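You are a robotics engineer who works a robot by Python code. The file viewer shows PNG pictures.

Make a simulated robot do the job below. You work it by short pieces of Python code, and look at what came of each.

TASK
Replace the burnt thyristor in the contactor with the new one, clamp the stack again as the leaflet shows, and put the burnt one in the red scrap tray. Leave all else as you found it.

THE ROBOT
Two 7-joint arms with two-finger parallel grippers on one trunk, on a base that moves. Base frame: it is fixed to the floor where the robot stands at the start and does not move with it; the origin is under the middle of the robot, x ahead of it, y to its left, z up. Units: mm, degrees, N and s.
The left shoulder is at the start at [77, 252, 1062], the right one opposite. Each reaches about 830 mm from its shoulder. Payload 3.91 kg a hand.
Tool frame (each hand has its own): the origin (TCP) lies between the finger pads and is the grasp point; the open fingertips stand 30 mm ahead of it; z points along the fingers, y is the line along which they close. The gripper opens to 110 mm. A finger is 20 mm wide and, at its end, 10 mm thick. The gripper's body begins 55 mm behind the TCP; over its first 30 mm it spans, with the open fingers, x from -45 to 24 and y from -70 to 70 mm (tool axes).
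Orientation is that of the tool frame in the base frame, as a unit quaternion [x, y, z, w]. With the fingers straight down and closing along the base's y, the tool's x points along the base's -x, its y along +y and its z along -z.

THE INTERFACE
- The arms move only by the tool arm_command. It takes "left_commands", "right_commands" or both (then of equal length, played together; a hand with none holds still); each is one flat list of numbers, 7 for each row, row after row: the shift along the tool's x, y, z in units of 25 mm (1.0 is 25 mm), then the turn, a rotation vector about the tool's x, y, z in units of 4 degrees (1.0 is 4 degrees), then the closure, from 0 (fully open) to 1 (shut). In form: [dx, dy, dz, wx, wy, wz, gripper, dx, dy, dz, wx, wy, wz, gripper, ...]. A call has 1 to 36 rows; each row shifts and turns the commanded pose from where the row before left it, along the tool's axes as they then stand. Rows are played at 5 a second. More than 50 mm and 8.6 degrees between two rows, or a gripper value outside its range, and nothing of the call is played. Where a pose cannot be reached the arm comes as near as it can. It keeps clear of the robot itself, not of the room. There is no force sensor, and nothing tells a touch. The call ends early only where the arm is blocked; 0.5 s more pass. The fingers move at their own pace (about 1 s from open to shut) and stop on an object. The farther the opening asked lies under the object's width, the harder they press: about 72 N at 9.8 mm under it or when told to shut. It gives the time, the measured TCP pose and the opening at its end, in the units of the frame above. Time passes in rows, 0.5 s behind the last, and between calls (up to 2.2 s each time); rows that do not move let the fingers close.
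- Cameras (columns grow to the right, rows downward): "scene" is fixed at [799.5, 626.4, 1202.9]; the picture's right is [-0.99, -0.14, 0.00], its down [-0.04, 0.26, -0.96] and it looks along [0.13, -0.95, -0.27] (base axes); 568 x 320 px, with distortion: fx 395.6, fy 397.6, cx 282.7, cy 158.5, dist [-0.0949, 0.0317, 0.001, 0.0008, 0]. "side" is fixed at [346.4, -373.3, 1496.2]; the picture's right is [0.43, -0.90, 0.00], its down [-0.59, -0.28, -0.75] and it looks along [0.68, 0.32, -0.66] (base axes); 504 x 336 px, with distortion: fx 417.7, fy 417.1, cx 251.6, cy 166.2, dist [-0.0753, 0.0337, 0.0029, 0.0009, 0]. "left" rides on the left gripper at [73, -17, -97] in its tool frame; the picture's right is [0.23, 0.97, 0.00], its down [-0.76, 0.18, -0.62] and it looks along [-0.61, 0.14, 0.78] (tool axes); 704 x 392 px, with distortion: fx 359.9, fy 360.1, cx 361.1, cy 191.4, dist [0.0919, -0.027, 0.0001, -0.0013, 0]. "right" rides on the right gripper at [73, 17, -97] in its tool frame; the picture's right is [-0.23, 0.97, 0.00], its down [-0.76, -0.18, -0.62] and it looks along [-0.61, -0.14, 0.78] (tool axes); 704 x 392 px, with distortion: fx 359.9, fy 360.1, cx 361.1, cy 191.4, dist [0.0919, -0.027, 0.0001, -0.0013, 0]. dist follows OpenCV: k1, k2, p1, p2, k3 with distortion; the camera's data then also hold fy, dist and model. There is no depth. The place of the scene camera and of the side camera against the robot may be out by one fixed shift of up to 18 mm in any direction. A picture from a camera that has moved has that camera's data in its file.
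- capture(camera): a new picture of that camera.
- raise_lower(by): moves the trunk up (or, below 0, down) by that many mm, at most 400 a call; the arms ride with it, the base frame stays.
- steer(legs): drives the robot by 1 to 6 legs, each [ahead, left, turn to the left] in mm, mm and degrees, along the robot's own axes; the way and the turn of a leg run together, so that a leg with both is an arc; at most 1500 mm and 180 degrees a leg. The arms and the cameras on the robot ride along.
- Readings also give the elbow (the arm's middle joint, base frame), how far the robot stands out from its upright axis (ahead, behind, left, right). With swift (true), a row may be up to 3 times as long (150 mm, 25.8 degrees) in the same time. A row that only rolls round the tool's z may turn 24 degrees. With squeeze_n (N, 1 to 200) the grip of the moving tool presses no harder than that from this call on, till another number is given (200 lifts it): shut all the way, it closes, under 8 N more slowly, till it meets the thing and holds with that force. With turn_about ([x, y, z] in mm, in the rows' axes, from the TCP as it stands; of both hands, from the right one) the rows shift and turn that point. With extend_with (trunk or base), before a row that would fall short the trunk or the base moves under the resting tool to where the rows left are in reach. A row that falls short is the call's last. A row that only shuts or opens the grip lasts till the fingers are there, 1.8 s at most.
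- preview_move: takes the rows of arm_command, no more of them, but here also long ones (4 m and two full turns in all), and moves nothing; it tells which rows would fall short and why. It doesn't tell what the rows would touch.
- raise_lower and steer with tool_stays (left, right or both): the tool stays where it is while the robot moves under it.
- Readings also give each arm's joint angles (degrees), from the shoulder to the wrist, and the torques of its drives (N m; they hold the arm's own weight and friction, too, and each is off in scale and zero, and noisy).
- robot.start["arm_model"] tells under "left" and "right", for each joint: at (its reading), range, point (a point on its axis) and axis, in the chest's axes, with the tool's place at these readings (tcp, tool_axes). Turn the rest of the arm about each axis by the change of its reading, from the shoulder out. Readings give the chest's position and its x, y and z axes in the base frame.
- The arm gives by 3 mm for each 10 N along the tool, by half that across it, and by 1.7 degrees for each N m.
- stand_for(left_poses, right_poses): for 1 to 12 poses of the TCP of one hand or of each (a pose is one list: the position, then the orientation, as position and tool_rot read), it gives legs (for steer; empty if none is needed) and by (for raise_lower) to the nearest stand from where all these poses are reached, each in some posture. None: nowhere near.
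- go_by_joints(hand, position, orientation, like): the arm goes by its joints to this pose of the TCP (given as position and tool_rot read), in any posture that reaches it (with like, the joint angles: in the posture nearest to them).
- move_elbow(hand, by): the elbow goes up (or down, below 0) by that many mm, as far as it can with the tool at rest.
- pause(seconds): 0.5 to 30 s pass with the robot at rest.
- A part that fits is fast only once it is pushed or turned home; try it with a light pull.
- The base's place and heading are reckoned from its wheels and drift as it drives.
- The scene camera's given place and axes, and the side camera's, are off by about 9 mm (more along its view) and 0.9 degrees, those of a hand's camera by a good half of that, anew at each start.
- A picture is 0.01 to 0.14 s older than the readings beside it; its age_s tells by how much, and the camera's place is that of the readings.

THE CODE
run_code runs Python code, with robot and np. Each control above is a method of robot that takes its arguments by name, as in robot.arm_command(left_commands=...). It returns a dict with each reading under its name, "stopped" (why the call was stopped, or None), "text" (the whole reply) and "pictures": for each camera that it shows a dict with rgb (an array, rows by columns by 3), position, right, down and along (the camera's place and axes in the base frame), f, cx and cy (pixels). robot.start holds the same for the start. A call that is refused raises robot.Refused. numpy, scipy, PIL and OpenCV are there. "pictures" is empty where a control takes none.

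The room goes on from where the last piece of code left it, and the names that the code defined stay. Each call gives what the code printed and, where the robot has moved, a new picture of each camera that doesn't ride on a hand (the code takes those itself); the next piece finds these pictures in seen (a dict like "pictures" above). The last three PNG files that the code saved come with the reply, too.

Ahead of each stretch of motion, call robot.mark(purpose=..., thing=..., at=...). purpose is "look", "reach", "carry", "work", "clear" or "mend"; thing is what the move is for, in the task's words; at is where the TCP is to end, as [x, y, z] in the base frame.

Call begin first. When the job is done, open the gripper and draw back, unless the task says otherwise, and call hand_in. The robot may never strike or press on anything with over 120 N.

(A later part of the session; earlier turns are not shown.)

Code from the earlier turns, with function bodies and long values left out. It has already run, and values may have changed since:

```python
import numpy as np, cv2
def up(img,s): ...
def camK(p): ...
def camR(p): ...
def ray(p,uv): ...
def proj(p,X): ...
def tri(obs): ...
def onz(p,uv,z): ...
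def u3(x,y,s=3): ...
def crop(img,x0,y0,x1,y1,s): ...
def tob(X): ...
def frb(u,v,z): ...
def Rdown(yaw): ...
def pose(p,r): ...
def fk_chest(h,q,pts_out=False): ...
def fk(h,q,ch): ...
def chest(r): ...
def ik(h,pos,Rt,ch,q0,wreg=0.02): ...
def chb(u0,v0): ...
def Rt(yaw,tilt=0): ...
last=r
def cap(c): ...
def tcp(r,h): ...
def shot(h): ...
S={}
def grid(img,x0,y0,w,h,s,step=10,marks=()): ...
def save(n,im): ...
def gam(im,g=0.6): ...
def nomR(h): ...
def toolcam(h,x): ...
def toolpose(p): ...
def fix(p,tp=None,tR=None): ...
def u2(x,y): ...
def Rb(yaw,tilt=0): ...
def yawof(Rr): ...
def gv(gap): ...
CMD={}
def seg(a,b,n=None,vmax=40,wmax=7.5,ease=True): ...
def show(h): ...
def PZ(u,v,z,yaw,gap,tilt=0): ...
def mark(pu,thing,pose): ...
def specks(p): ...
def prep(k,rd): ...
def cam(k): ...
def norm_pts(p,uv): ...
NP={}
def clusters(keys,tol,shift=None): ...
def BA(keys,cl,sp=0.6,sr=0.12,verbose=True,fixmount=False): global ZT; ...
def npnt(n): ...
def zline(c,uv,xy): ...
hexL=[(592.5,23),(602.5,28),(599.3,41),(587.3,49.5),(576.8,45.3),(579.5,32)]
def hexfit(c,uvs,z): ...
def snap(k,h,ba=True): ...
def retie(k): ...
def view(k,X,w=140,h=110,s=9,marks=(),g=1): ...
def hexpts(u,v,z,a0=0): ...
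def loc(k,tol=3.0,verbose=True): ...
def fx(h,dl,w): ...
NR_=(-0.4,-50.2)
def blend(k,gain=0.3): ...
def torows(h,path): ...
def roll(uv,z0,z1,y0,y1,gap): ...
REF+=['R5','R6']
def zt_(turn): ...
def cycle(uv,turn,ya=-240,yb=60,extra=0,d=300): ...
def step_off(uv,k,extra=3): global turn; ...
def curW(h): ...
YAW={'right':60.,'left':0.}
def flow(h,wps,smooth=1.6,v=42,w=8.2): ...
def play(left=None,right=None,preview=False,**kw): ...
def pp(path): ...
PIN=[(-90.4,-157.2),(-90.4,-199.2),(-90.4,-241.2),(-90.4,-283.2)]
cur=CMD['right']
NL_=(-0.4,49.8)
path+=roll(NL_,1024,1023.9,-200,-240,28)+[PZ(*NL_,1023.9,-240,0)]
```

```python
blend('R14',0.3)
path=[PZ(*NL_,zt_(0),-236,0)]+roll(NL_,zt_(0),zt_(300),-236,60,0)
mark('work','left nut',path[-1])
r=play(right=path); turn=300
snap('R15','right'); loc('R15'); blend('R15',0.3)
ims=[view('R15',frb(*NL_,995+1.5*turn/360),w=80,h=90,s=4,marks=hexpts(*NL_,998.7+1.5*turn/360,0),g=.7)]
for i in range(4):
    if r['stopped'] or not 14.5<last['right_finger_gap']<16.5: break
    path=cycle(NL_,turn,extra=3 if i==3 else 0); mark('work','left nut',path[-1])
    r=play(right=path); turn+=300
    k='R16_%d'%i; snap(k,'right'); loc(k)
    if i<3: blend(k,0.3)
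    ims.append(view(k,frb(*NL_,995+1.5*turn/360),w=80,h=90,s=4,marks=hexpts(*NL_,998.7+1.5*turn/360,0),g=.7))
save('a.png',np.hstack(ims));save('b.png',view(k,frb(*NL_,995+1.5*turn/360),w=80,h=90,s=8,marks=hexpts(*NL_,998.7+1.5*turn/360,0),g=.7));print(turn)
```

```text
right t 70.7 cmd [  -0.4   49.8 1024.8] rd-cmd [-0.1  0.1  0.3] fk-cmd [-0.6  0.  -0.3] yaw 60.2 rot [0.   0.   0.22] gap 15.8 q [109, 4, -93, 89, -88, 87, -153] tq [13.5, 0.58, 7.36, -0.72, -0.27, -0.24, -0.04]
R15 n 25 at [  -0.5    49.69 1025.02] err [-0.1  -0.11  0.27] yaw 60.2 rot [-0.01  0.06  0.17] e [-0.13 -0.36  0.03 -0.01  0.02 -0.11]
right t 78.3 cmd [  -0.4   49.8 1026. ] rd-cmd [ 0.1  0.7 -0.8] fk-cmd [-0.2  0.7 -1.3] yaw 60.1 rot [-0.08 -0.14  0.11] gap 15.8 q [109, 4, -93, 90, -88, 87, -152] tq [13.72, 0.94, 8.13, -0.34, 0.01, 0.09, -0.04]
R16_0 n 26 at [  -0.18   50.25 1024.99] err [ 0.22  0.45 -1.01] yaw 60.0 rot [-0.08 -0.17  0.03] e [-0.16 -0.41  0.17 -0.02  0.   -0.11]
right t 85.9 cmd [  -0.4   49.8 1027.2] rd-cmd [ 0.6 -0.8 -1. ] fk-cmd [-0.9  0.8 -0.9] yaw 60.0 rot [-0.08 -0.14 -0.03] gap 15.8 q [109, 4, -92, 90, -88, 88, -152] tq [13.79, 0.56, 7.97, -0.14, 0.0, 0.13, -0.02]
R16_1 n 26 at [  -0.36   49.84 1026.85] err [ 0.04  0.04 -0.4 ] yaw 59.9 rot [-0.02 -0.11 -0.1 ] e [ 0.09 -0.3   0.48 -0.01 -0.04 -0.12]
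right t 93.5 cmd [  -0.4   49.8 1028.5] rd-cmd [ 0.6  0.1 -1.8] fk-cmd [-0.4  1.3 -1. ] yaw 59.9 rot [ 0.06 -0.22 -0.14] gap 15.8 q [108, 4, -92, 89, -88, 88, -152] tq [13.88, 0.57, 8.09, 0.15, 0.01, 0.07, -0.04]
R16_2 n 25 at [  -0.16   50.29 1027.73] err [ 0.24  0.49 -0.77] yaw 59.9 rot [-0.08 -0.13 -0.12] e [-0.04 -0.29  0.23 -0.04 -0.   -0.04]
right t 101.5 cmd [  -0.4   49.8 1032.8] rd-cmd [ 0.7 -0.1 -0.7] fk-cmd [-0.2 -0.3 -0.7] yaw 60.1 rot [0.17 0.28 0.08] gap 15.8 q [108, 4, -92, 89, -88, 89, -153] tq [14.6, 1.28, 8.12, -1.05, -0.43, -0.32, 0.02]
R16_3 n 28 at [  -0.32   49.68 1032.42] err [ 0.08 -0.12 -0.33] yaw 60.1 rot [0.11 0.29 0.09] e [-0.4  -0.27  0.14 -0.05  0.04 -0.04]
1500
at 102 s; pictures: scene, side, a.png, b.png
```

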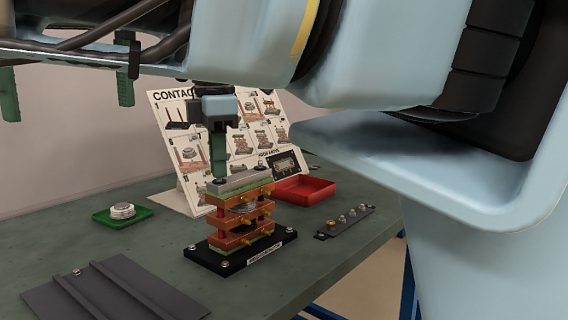

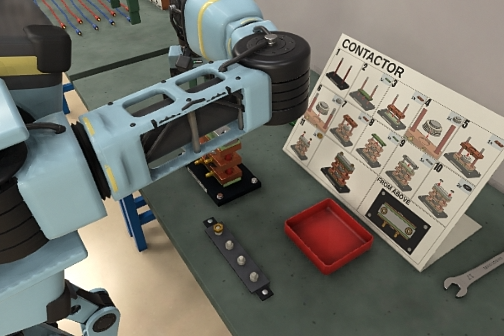

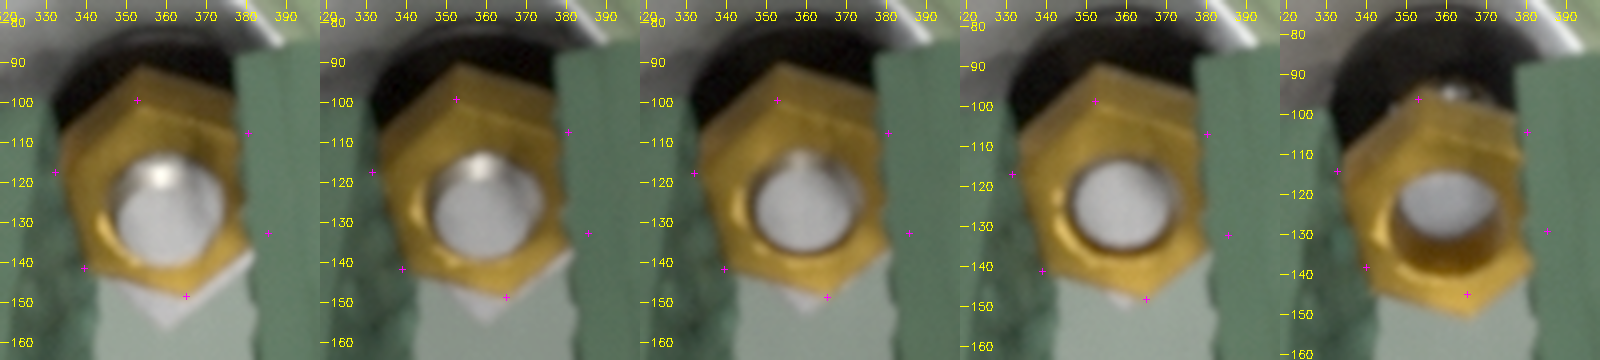

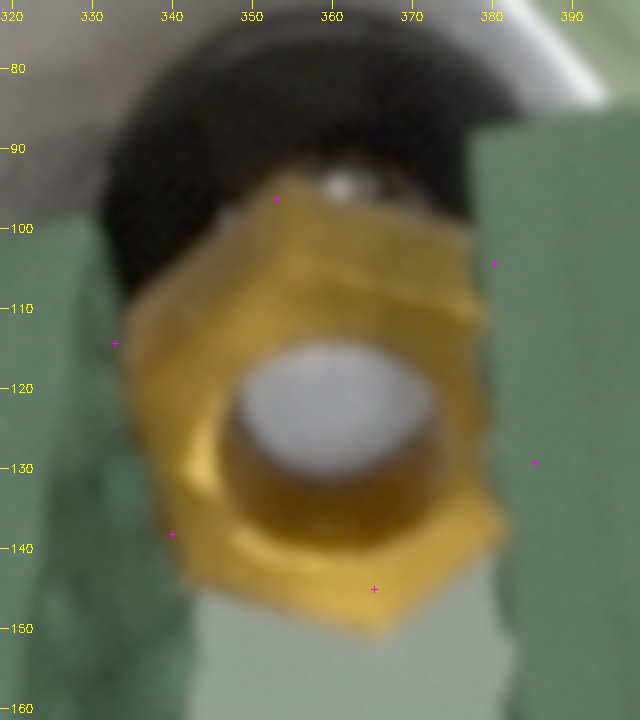

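```python
YAW['right']=60.
path=flow('right',[[*NL_,1052,60,0,0,10],[-20,20,1065,48,0],[-80,-170,1035,10,0],[*PIN[1],925,0,0,0,35]])
play(right=path,preview=True)
mark('carry','left nut',path[-1])
r=play(right=path)
snap('R17','right'); loc('R17')
save('a.png',view('R17',frb(*PIN[1],880),marks=[frb(*PIN[1],870),frb(*PIN[1],862)],g=.8))
```

```text
14 rows: every row is in reach
right t 104.7 cmd [ -90.4 -199.2  925. ] rd-cmd [ 1.4  0.6 -1.3] fk-cmd [ 1.9  0.1 -1.6] yaw 0.0 rot [0.03 0.11 0.04] gap 15.8 q [99, 49, -103, 132, -107, 80, -92] tq [10.49, 1.62, 6.39, 2.65, 0.06, 0.06, 0.0]
R17 n 16 at [ -88.82 -198.4   924.27] err [ 1.58  0.8  -0.73] yaw 0.0 rot [0.01 0.16 0.04] e [0.29 0.27 0.53 0.02 0.01 0.04]
at 105 s; pictures: scene, side, a.png
```

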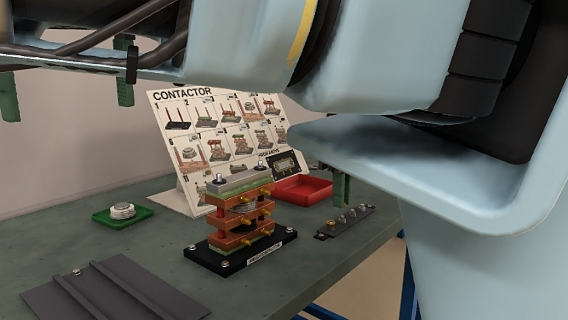

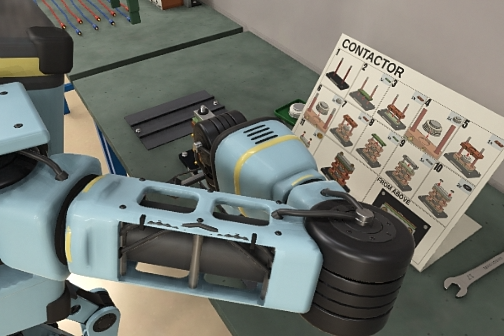

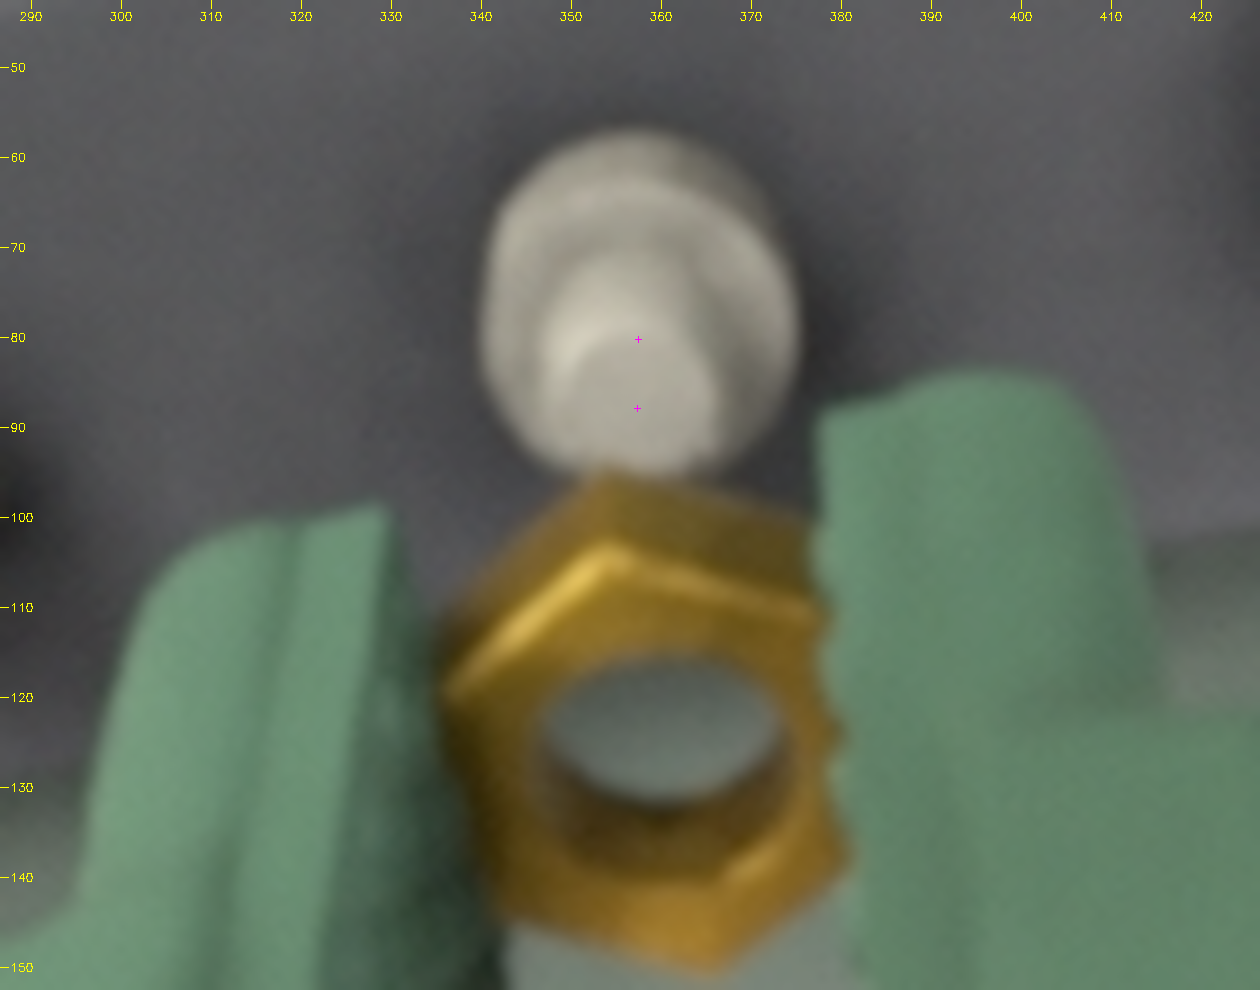

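```python
blend('R17',0.6)
p2=(-90.8,-199.2)
path=flow('right',[[*p2,906,0,0,0,12],[*p2,894.6,0,0,0,5]])
mark('carry','left nut',path[-1])
r=play(right=path)
snap('R18','right'); loc('R18')
save('a.png',view('R18',frb(*PIN[1],868),marks=[frb(*PIN[1],870)],g=.8))
```

```text
right t 106.2 cmd [ -90.8 -199.2  894.6] rd-cmd [-0.5  0.1 -1. ] fk-cmd [-0.6 -1.2 -0.5] yaw 0.0 rot [0.03 0.11 0.04] gap 15.8 q [96, 48, -105, 130, -111, 78, -92] tq [10.49, 1.23, 6.19, 3.67, 0.04, 0.13, 0.0]
R18 n 16 at [ -91.32 -199.43  894.71] err [-0.52 -0.23  0.11] yaw 0.1 rot [0.04 0.18 0.09] e [-0.12 -0.34  1.1   0.   -0.01  0.01]
at 106 s; pictures: scene, side, a.png
```

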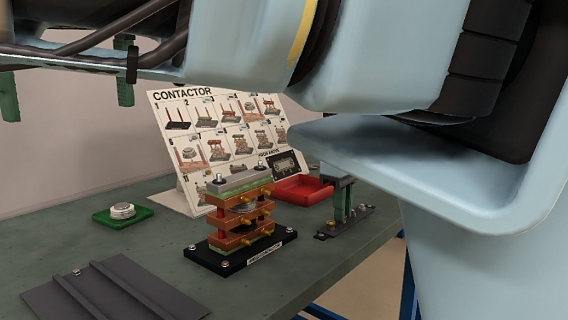

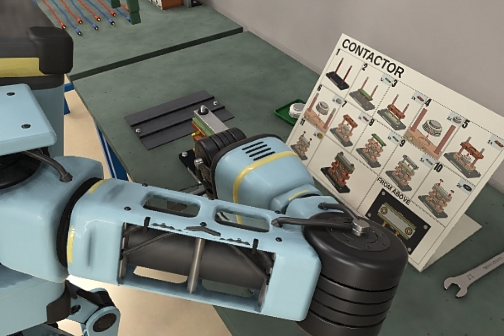

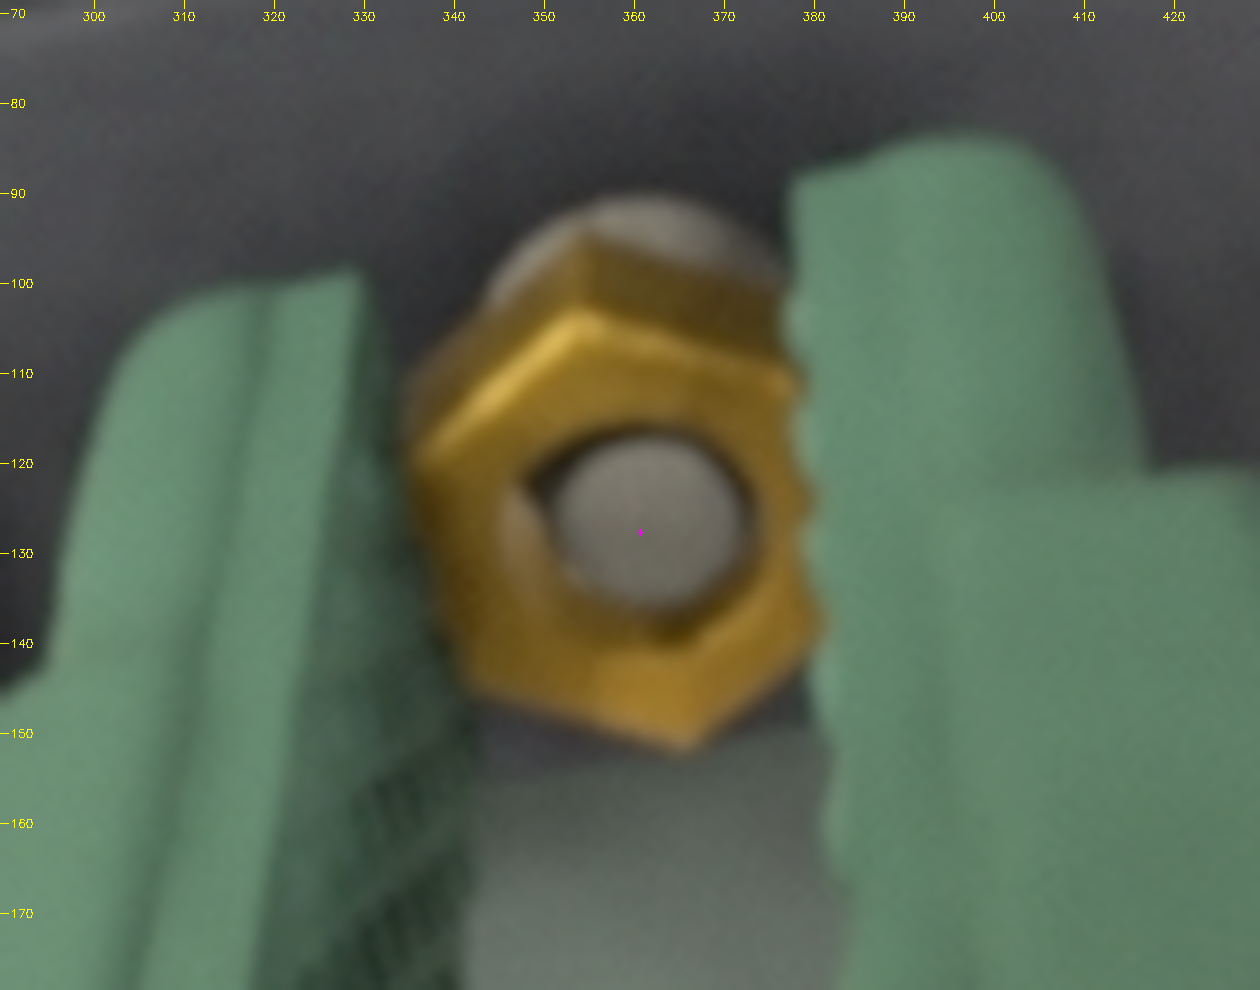

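```python
blend('R18',0.3)
cur=CMD['right']
path=[[cur[0],cur[1],gv(28),0.]]+flow('right',[[*p2,915,0,28,0,15],[-80,-170,1035,0,32],[-25,10,1065,0,34],[*NL_,1045,0,34,0,20]])
for q in path: q[2]=min(q[2],gv(28))
mark('reach','left washer',path[-1])
r=play(right=path)
snap('R19','right'); loc('R19')
def ring(u,v,z,rad,n=12): return [frb(u+rad*np.cos(a),v+rad*np.sin(a),z) for a in np.arange(n)*2*np.pi/n]
save('a.png',view('R19',frb(*NL_,992),marks=ring(*NL_,990.8,12)+[frb(*NL_,1003)],g=.7))
```

```text
right t 109.8 cmd [  -0.4   49.8 1045. ] rd-cmd [-1.7 -1.1 -0.9] fk-cmd [-2.2 -1.3 -0.3] yaw -0.1 rot [-0.1  -0.33 -0.1 ] gap 33.9 q [111, 4, -92, 90, -86, 88, -92] tq [13.94, 1.43, 7.8, 0.21, -0.03, 0.01, 0.03]
R19 n 26 at [  -2.14   48.48 1044.83] err [-1.74 -1.32 -0.17] yaw -0.0 rot [-0.11 -0.18 -0.05] e [-0.23 -0.35  0.3  -0.05  0.03  0.03]
at 110 s; pictures: scene, side, a.png
```

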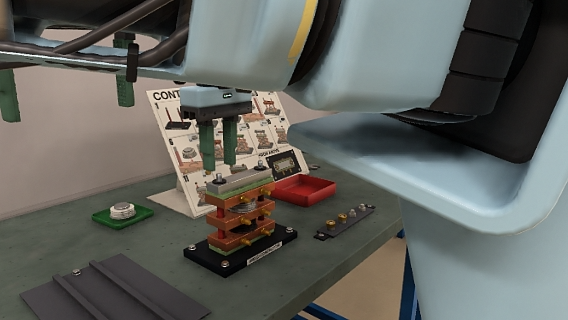

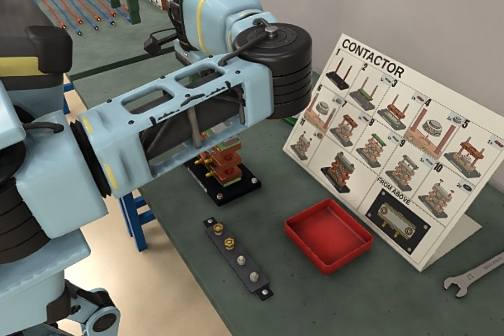

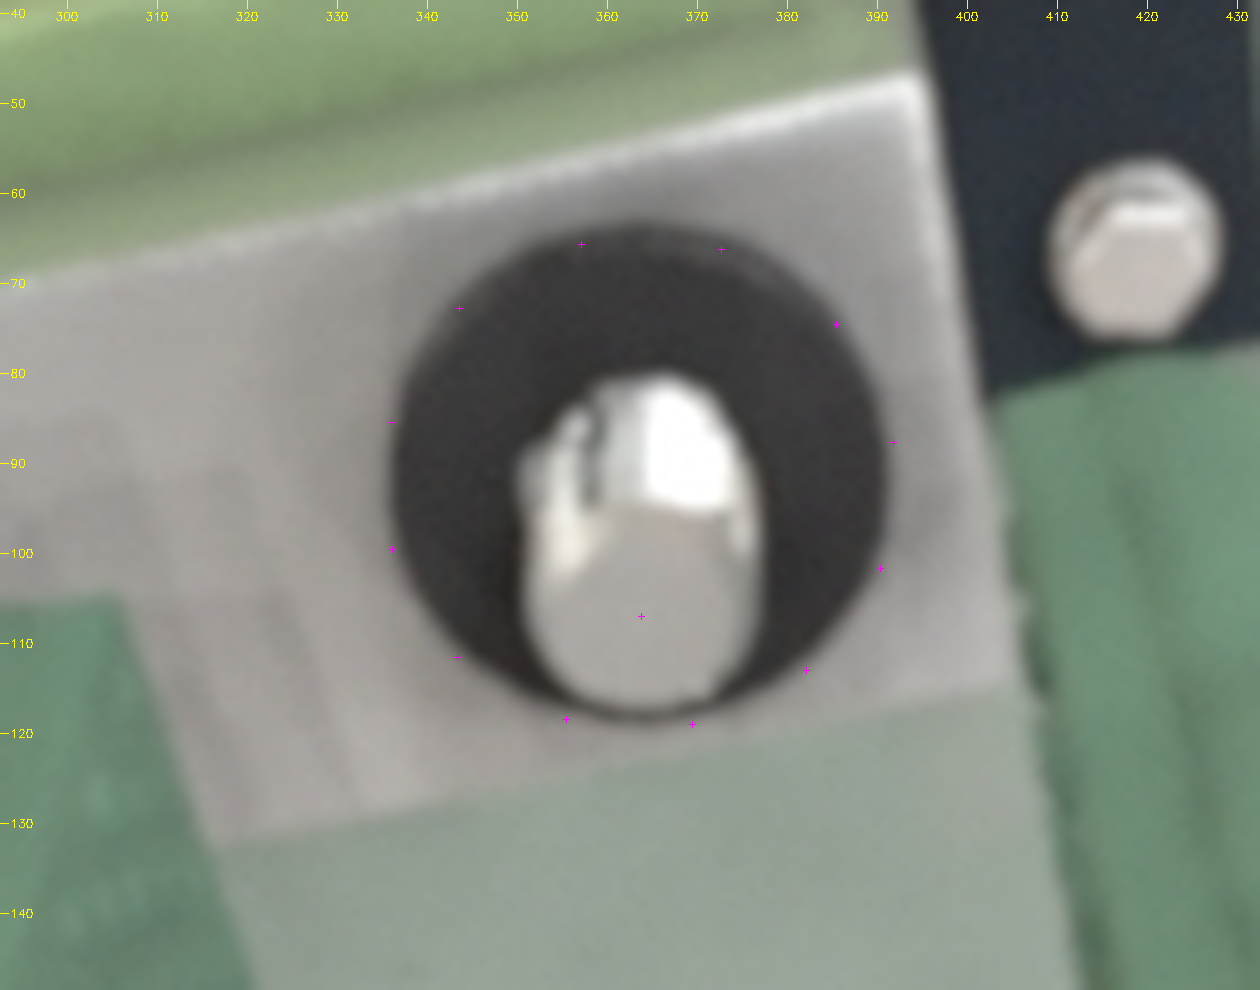

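```python
blend('R19',0.7)
WL=(-0.6,49.8)
path=flow('right',[[*WL,1026,0,33,0,12],[*WL,1018.8,0,33,0,5]])+[PZ(*WL,1018.8,0,0)]
mark('reach','left washer',path[-1])
r=play(right=path,squeeze_n=30)
snap('R20','right'); loc('R20')
save('a.png',view('R20',frb(*NL_,992),marks=ring(*NL_,990.8,12)+[frb(*NL_,1003)],g=.7))
save('b.png',crop(cap('scene')['rgb'],185,145,255,210,12))
```

```text
right t 111.9 cmd [  -0.6   49.8 1018.8] rd-cmd [-0.8  0.2 -0.8] fk-cmd [-0.3  0.8  0.6] yaw 0.0 rot [-0.11  0.03  0.04] gap 23.0 q [108, 4, -94, 89, -88, 87, -92] tq [14.14, 1.21, 7.67, 0.36, 0.01, 0.07, 0.0]
R20 n 21 at [  -0.5    50.39 1019.13] err [0.1  0.59 0.33] yaw 0.0 rot [-0.15  0.07  0.01] e [ 0.02 -0.3   0.64 -0.04 -0.02 -0.03]
at 112 s; pictures: scene, side, a.png, b.png
```

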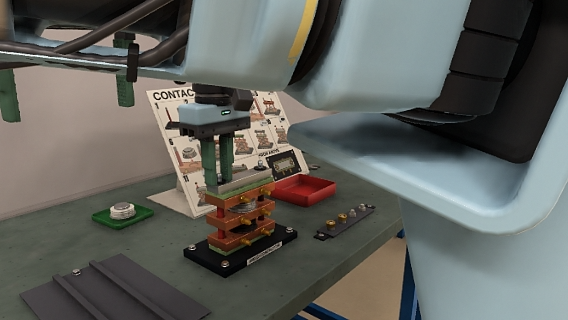

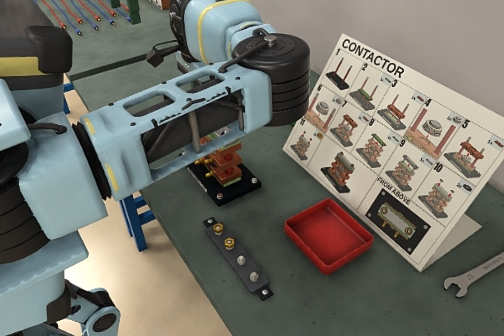

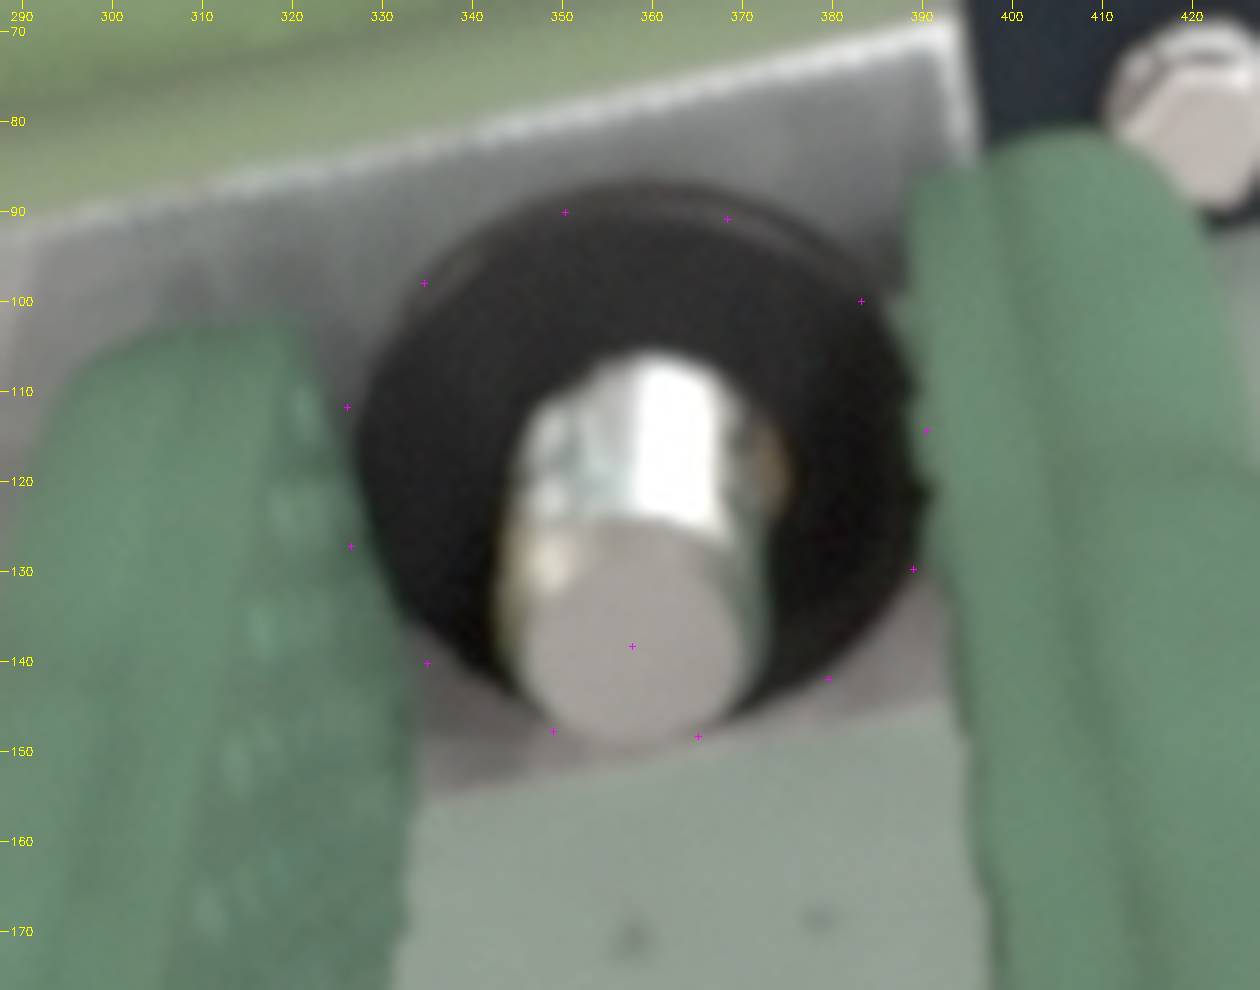

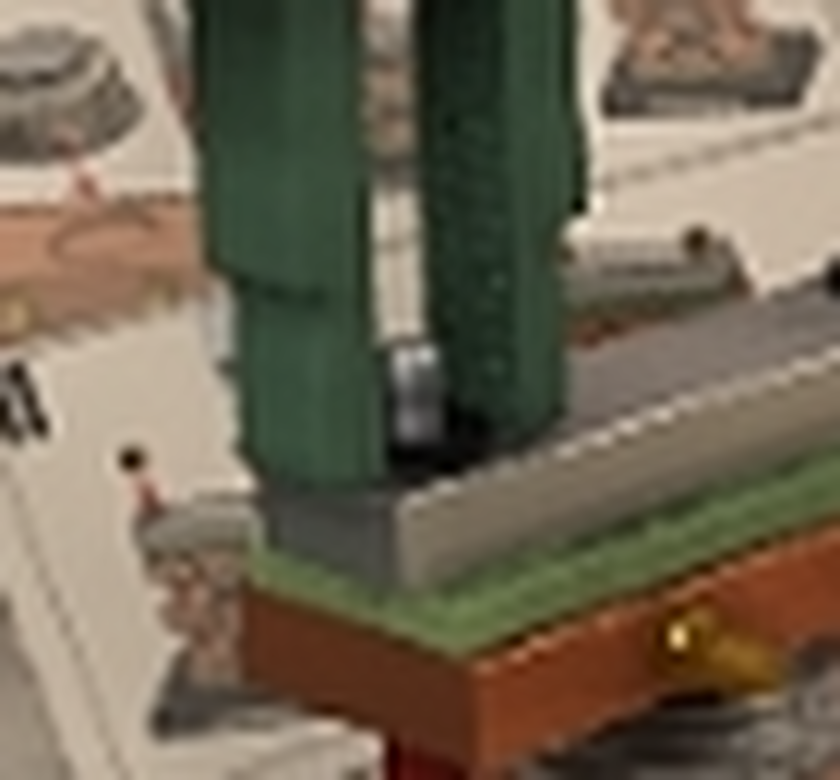

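```python
blend('R20',0.5)
path=flow('right',[[*WL,1042,0,0,0,7],[-20,20,1060,-5,0],[-82,-250,1020,-35,0],[*PIN[3],922,-45,0,0,35]])
play(right=path,preview=True)
mark('carry','left washer',path[-1])
r=play(right=path)
snap('R21','right'); loc('R21')
save('a.png',view('R21',frb(*PIN[3],880),marks=[frb(*PIN[3],870),frb(*PIN[3],862)]+[S['R21']['p1']+S['R21']['R1'].apply([12*np.cos(a),12*np.sin(a),28.4]) for a in np.arange(12)*np.pi/6],g=.7))
```

```text
16 rows: every row is in reach
right t 115.6 cmd [ -90.4 -283.2  922. ] rd-cmd [-0.4  0.3 -0.5] fk-cmd [-1.1  1.7 -0.5] yaw -45.0 rot [ 0.41 -0.04 -0.05] gap 23.0 q [98, 65, -104, 134, -107, 77, -62] tq [8.54, 2.51, 6.09, 2.9, -0.02, 0.06, -0.04]
R21 n 8 at [ -90.56 -281.79  921.67] err [-0.16  1.41 -0.33] yaw -45.0 rot [0.42 0.03 0.02] e [ 0.25  0.19  0.15  0.   -0.01  0.02]
at 116 s; pictures: scene, side, a.png
```

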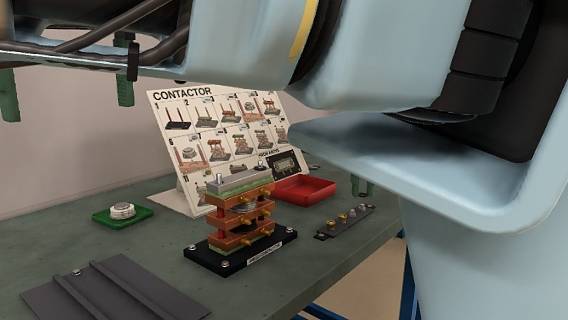

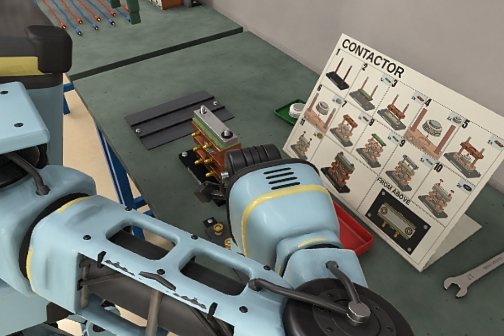

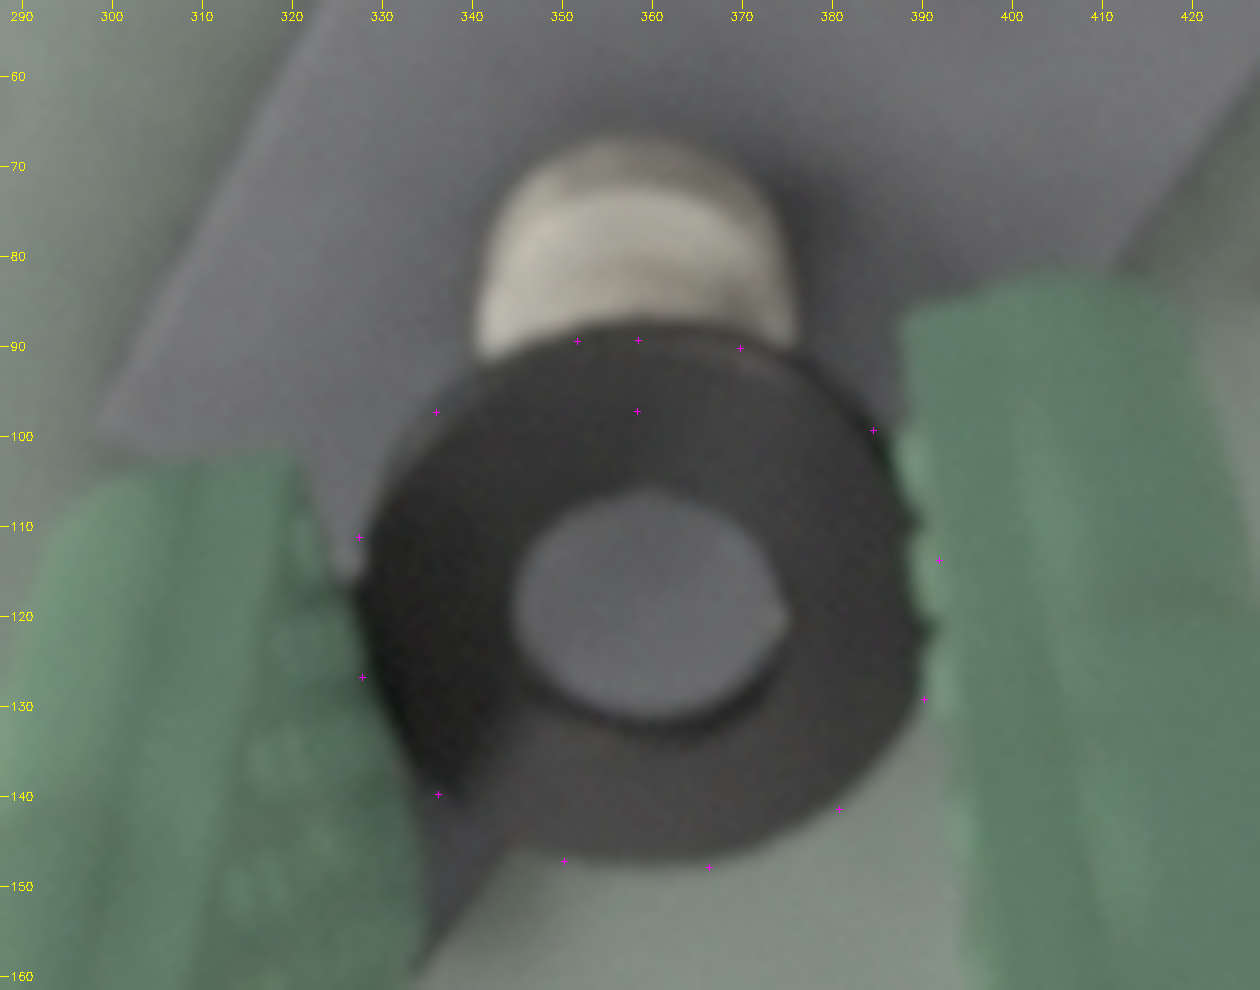

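```python
blend('R21',0.6)
path=flow('right',[[*PIN[3],904,-45,0,0,12],[*PIN[3],893.2,-45,0,0,5]])
mark('carry','left washer',path[-1])
r=play(right=path)
snap('R22','right'); loc('R22')
save('a.png',view('R22',frb(*PIN[3],868),marks=[frb(*PIN[3],870)],g=.7))
```

```text
right t 116.9 cmd [ -90.4 -283.2  893.2] rd-cmd [ 0.3 -0.3  0.3] fk-cmd [0.3 0.6 0.5] yaw -45.0 rot [ 0.    0.   -0.05] gap 23.0 q [95, 64, -105, 132, -112, 75, -62] tq [9.17, 2.03, 6.13, 3.29, -0.05, 0.05, 0.02]
R22 n 6 at [ -89.92 -283.02  893.73] err [0.48 0.18 0.53] yaw -45.0 rot [-0.06  0.01  0.  ] e [ 0.4  -0.28  0.03  0.   -0.01  0.  ]
at 117 s; pictures: scene, side, a.png
```

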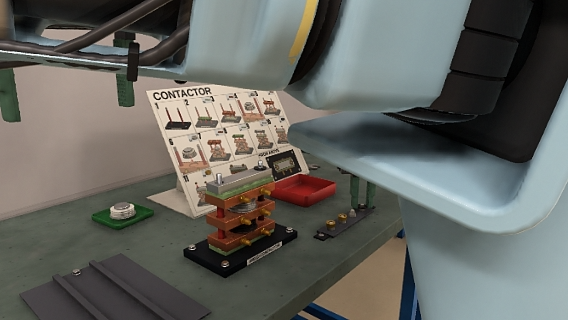

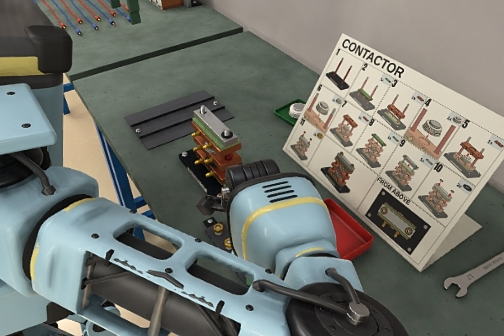

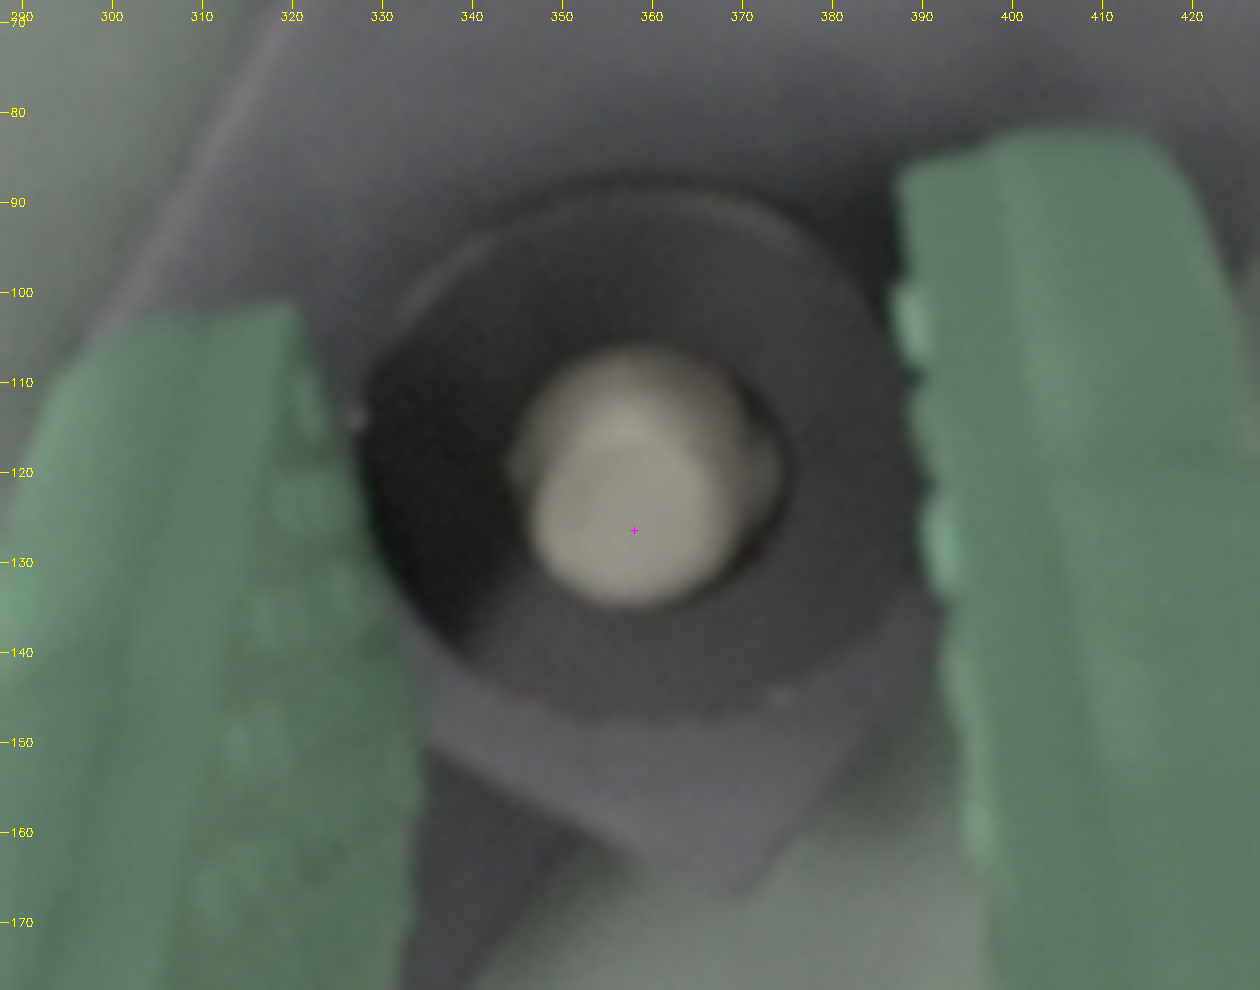

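```python
blend('R22',0.3)
def opened(h,gap):
    cur=CMD[h]; return [[cur[0],cur[1],gv(gap),YAW[h]]]
def keepgap(path,gap):
    for q in path: q[2]=min(q[2],gv(gap))
    return path
path=opened('right',33)+keepgap(flow('right',[[*PIN[3],912,-45,33,0,15],[-75,-220,1030,-25,33],[-22,-85,1062,-5,33],[*NR_,1045,0,33,0,20]]),33)
mark('reach','right washer',path[-1])
r=play(right=path)
snap('R23','right'); loc('R23')
save('a.png',view('R23',frb(*NR_,992),marks=ring(*NR_,990.8,12)+[frb(*NR_,1003)],g=.7))
```

```text
right t 120.4 cmd [  -0.4  -50.2 1045. ] rd-cmd [-0.5  1.  -2.1] fk-cmd [-0.8  2.1 -0.9] yaw -0.2 rot [-0.16  0.28 -0.21] gap 32.8 q [111, 20, -92, 104, -86, 88, -94] tq [13.4, 0.08, 7.96, -0.27, 0.0, 0.1, -0.01]
R23 n 25 at [  -0.43  -48.53 1044.06] err [-0.03  1.67 -0.94] yaw -0.1 rot [-0.28  0.19 -0.07] e [ 0.18 -0.49  0.51 -0.09 -0.03  0.02]
at 120 s; pictures: scene, side, a.png
```

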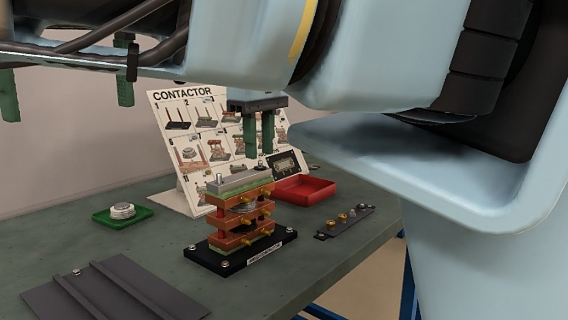

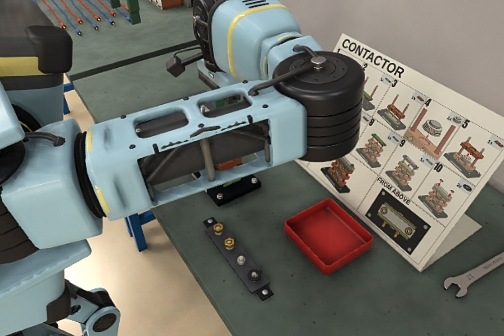

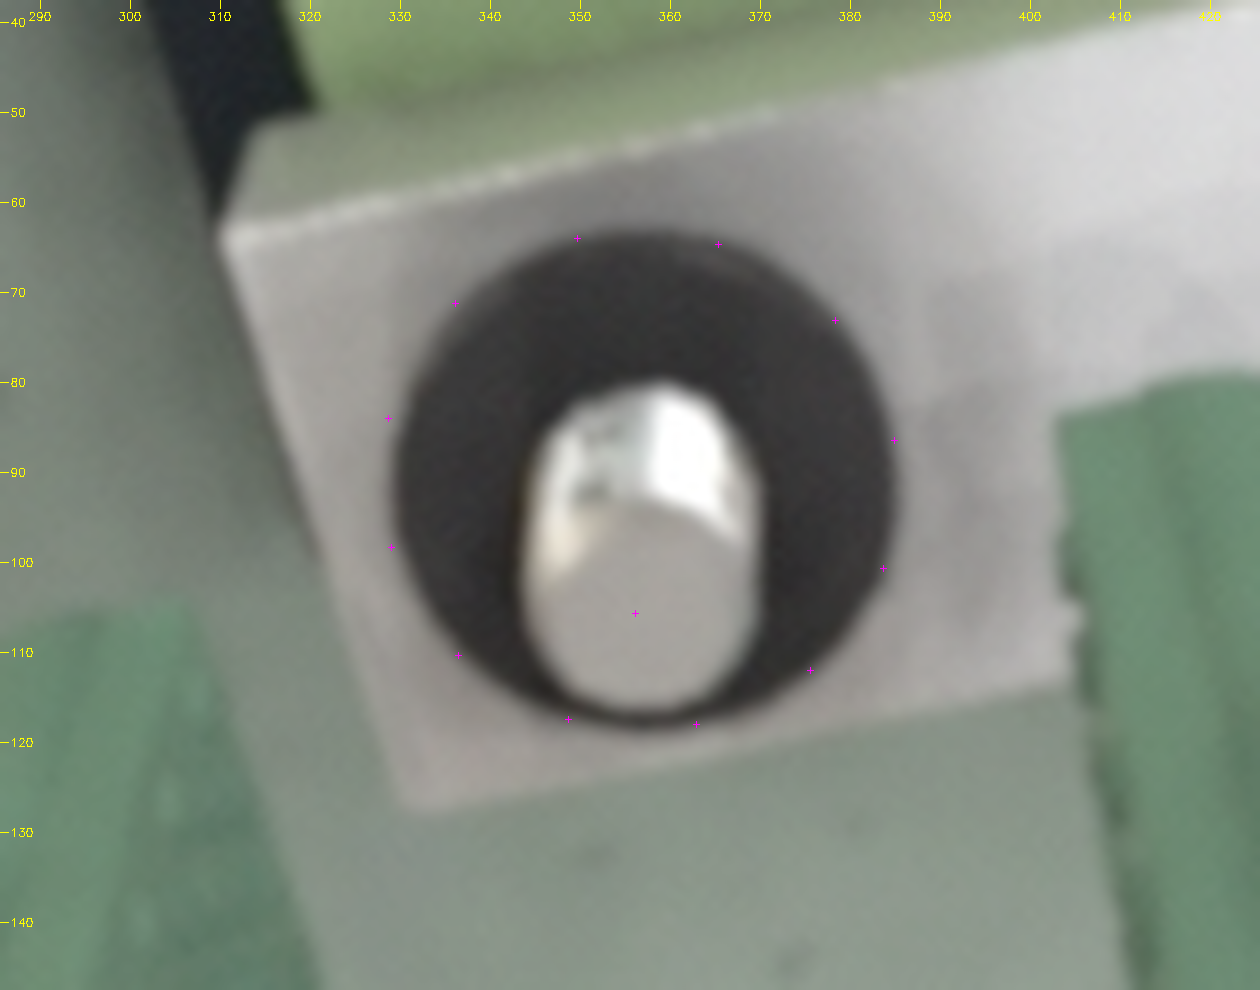

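```python
blend('R23',0.7)
WR=(-0.2,-50.0)
path=flow('right',[[*WR,1026,0,33,0,12],[*WR,1018.8,0,33,0,5]])+[PZ(*WR,1018.8,0,0)]
mark('reach','right washer',path[-1])
r=play(right=path)
snap('R24','right'); loc('R24')
save('b.png',view('R24',frb(*NR_,992),marks=ring(*NR_,990.8,12)+[frb(*NR_,1003)],g=.7))
def inhand(k,rad,z,n=12,x=0): return [S[k]['p1']+S[k]['R1'].apply([x+rad*np.cos(a),rad*np.sin(a),z]) for a in np.arange(n)*2*np.pi/n]
if 22.3<last['right_finger_gap']<23.6 and tob(S['R24']['p1'])[2]<1020.2:
    blend('R24',0.5)
    path=flow('right',[[*WR,1042,0,0,0,7],[-20,-75,1058,-8,0],[-82,-220,1010,-35,0],[*PIN[2],922,-45,0,0,35]])
    mark('carry','right washer',path[-1])
    r=play(right=path)
    snap('R25','right'); loc('R25')
    save('a.png',view('R25',frb(*PIN[2],880),marks=[frb(*PIN[2],870),frb(*PIN[2],862)]+inhand('R25',12,28.4),g=.7))
```

```text
right t 122.4 cmd [  -0.2  -50.  1018.8] rd-cmd [-0.2 -0.5 -0.5] fk-cmd [-0.8 -0.6  0.5] yaw -0.1 rot [ 0.22 -0.06 -0.07] gap 23.1 q [109, 21, -94, 105, -89, 86, -94] tq [13.72, -0.13, 7.87, 0.14, 0.02, 0.13, -0.03]
R24 n 25 at [  -0.51  -50.84 1019.19] err [-0.31 -0.84  0.39] yaw -0.1 rot [ 0.11 -0.12 -0.07] e [ 0.03 -0.26  0.11 -0.04 -0.03 -0.01]
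right t 125.4 cmd [ -90.4 -241.2  922. ] rd-cmd [ 0.8  0.3 -0.7] fk-cmd [ 0.2 -0.  -1.9] yaw -44.7 rot [0.14 0.18 0.27] gap 23.1 q [98, 57, -103, 133, -108, 79, -55] tq [9.57, 1.98, 5.94, 3.17, 0.03, 0.06, -0.05]
R25 n 11 at [ -89.36 -241.21  921.31] err [ 1.04 -0.01 -0.69] yaw -44.8 rot [0.09 0.11 0.24] e [ 0.3  -0.25  0.66 -0.03 -0.02  0.02]
at 125 s; pictures: scene, side, b.png, a.png
```

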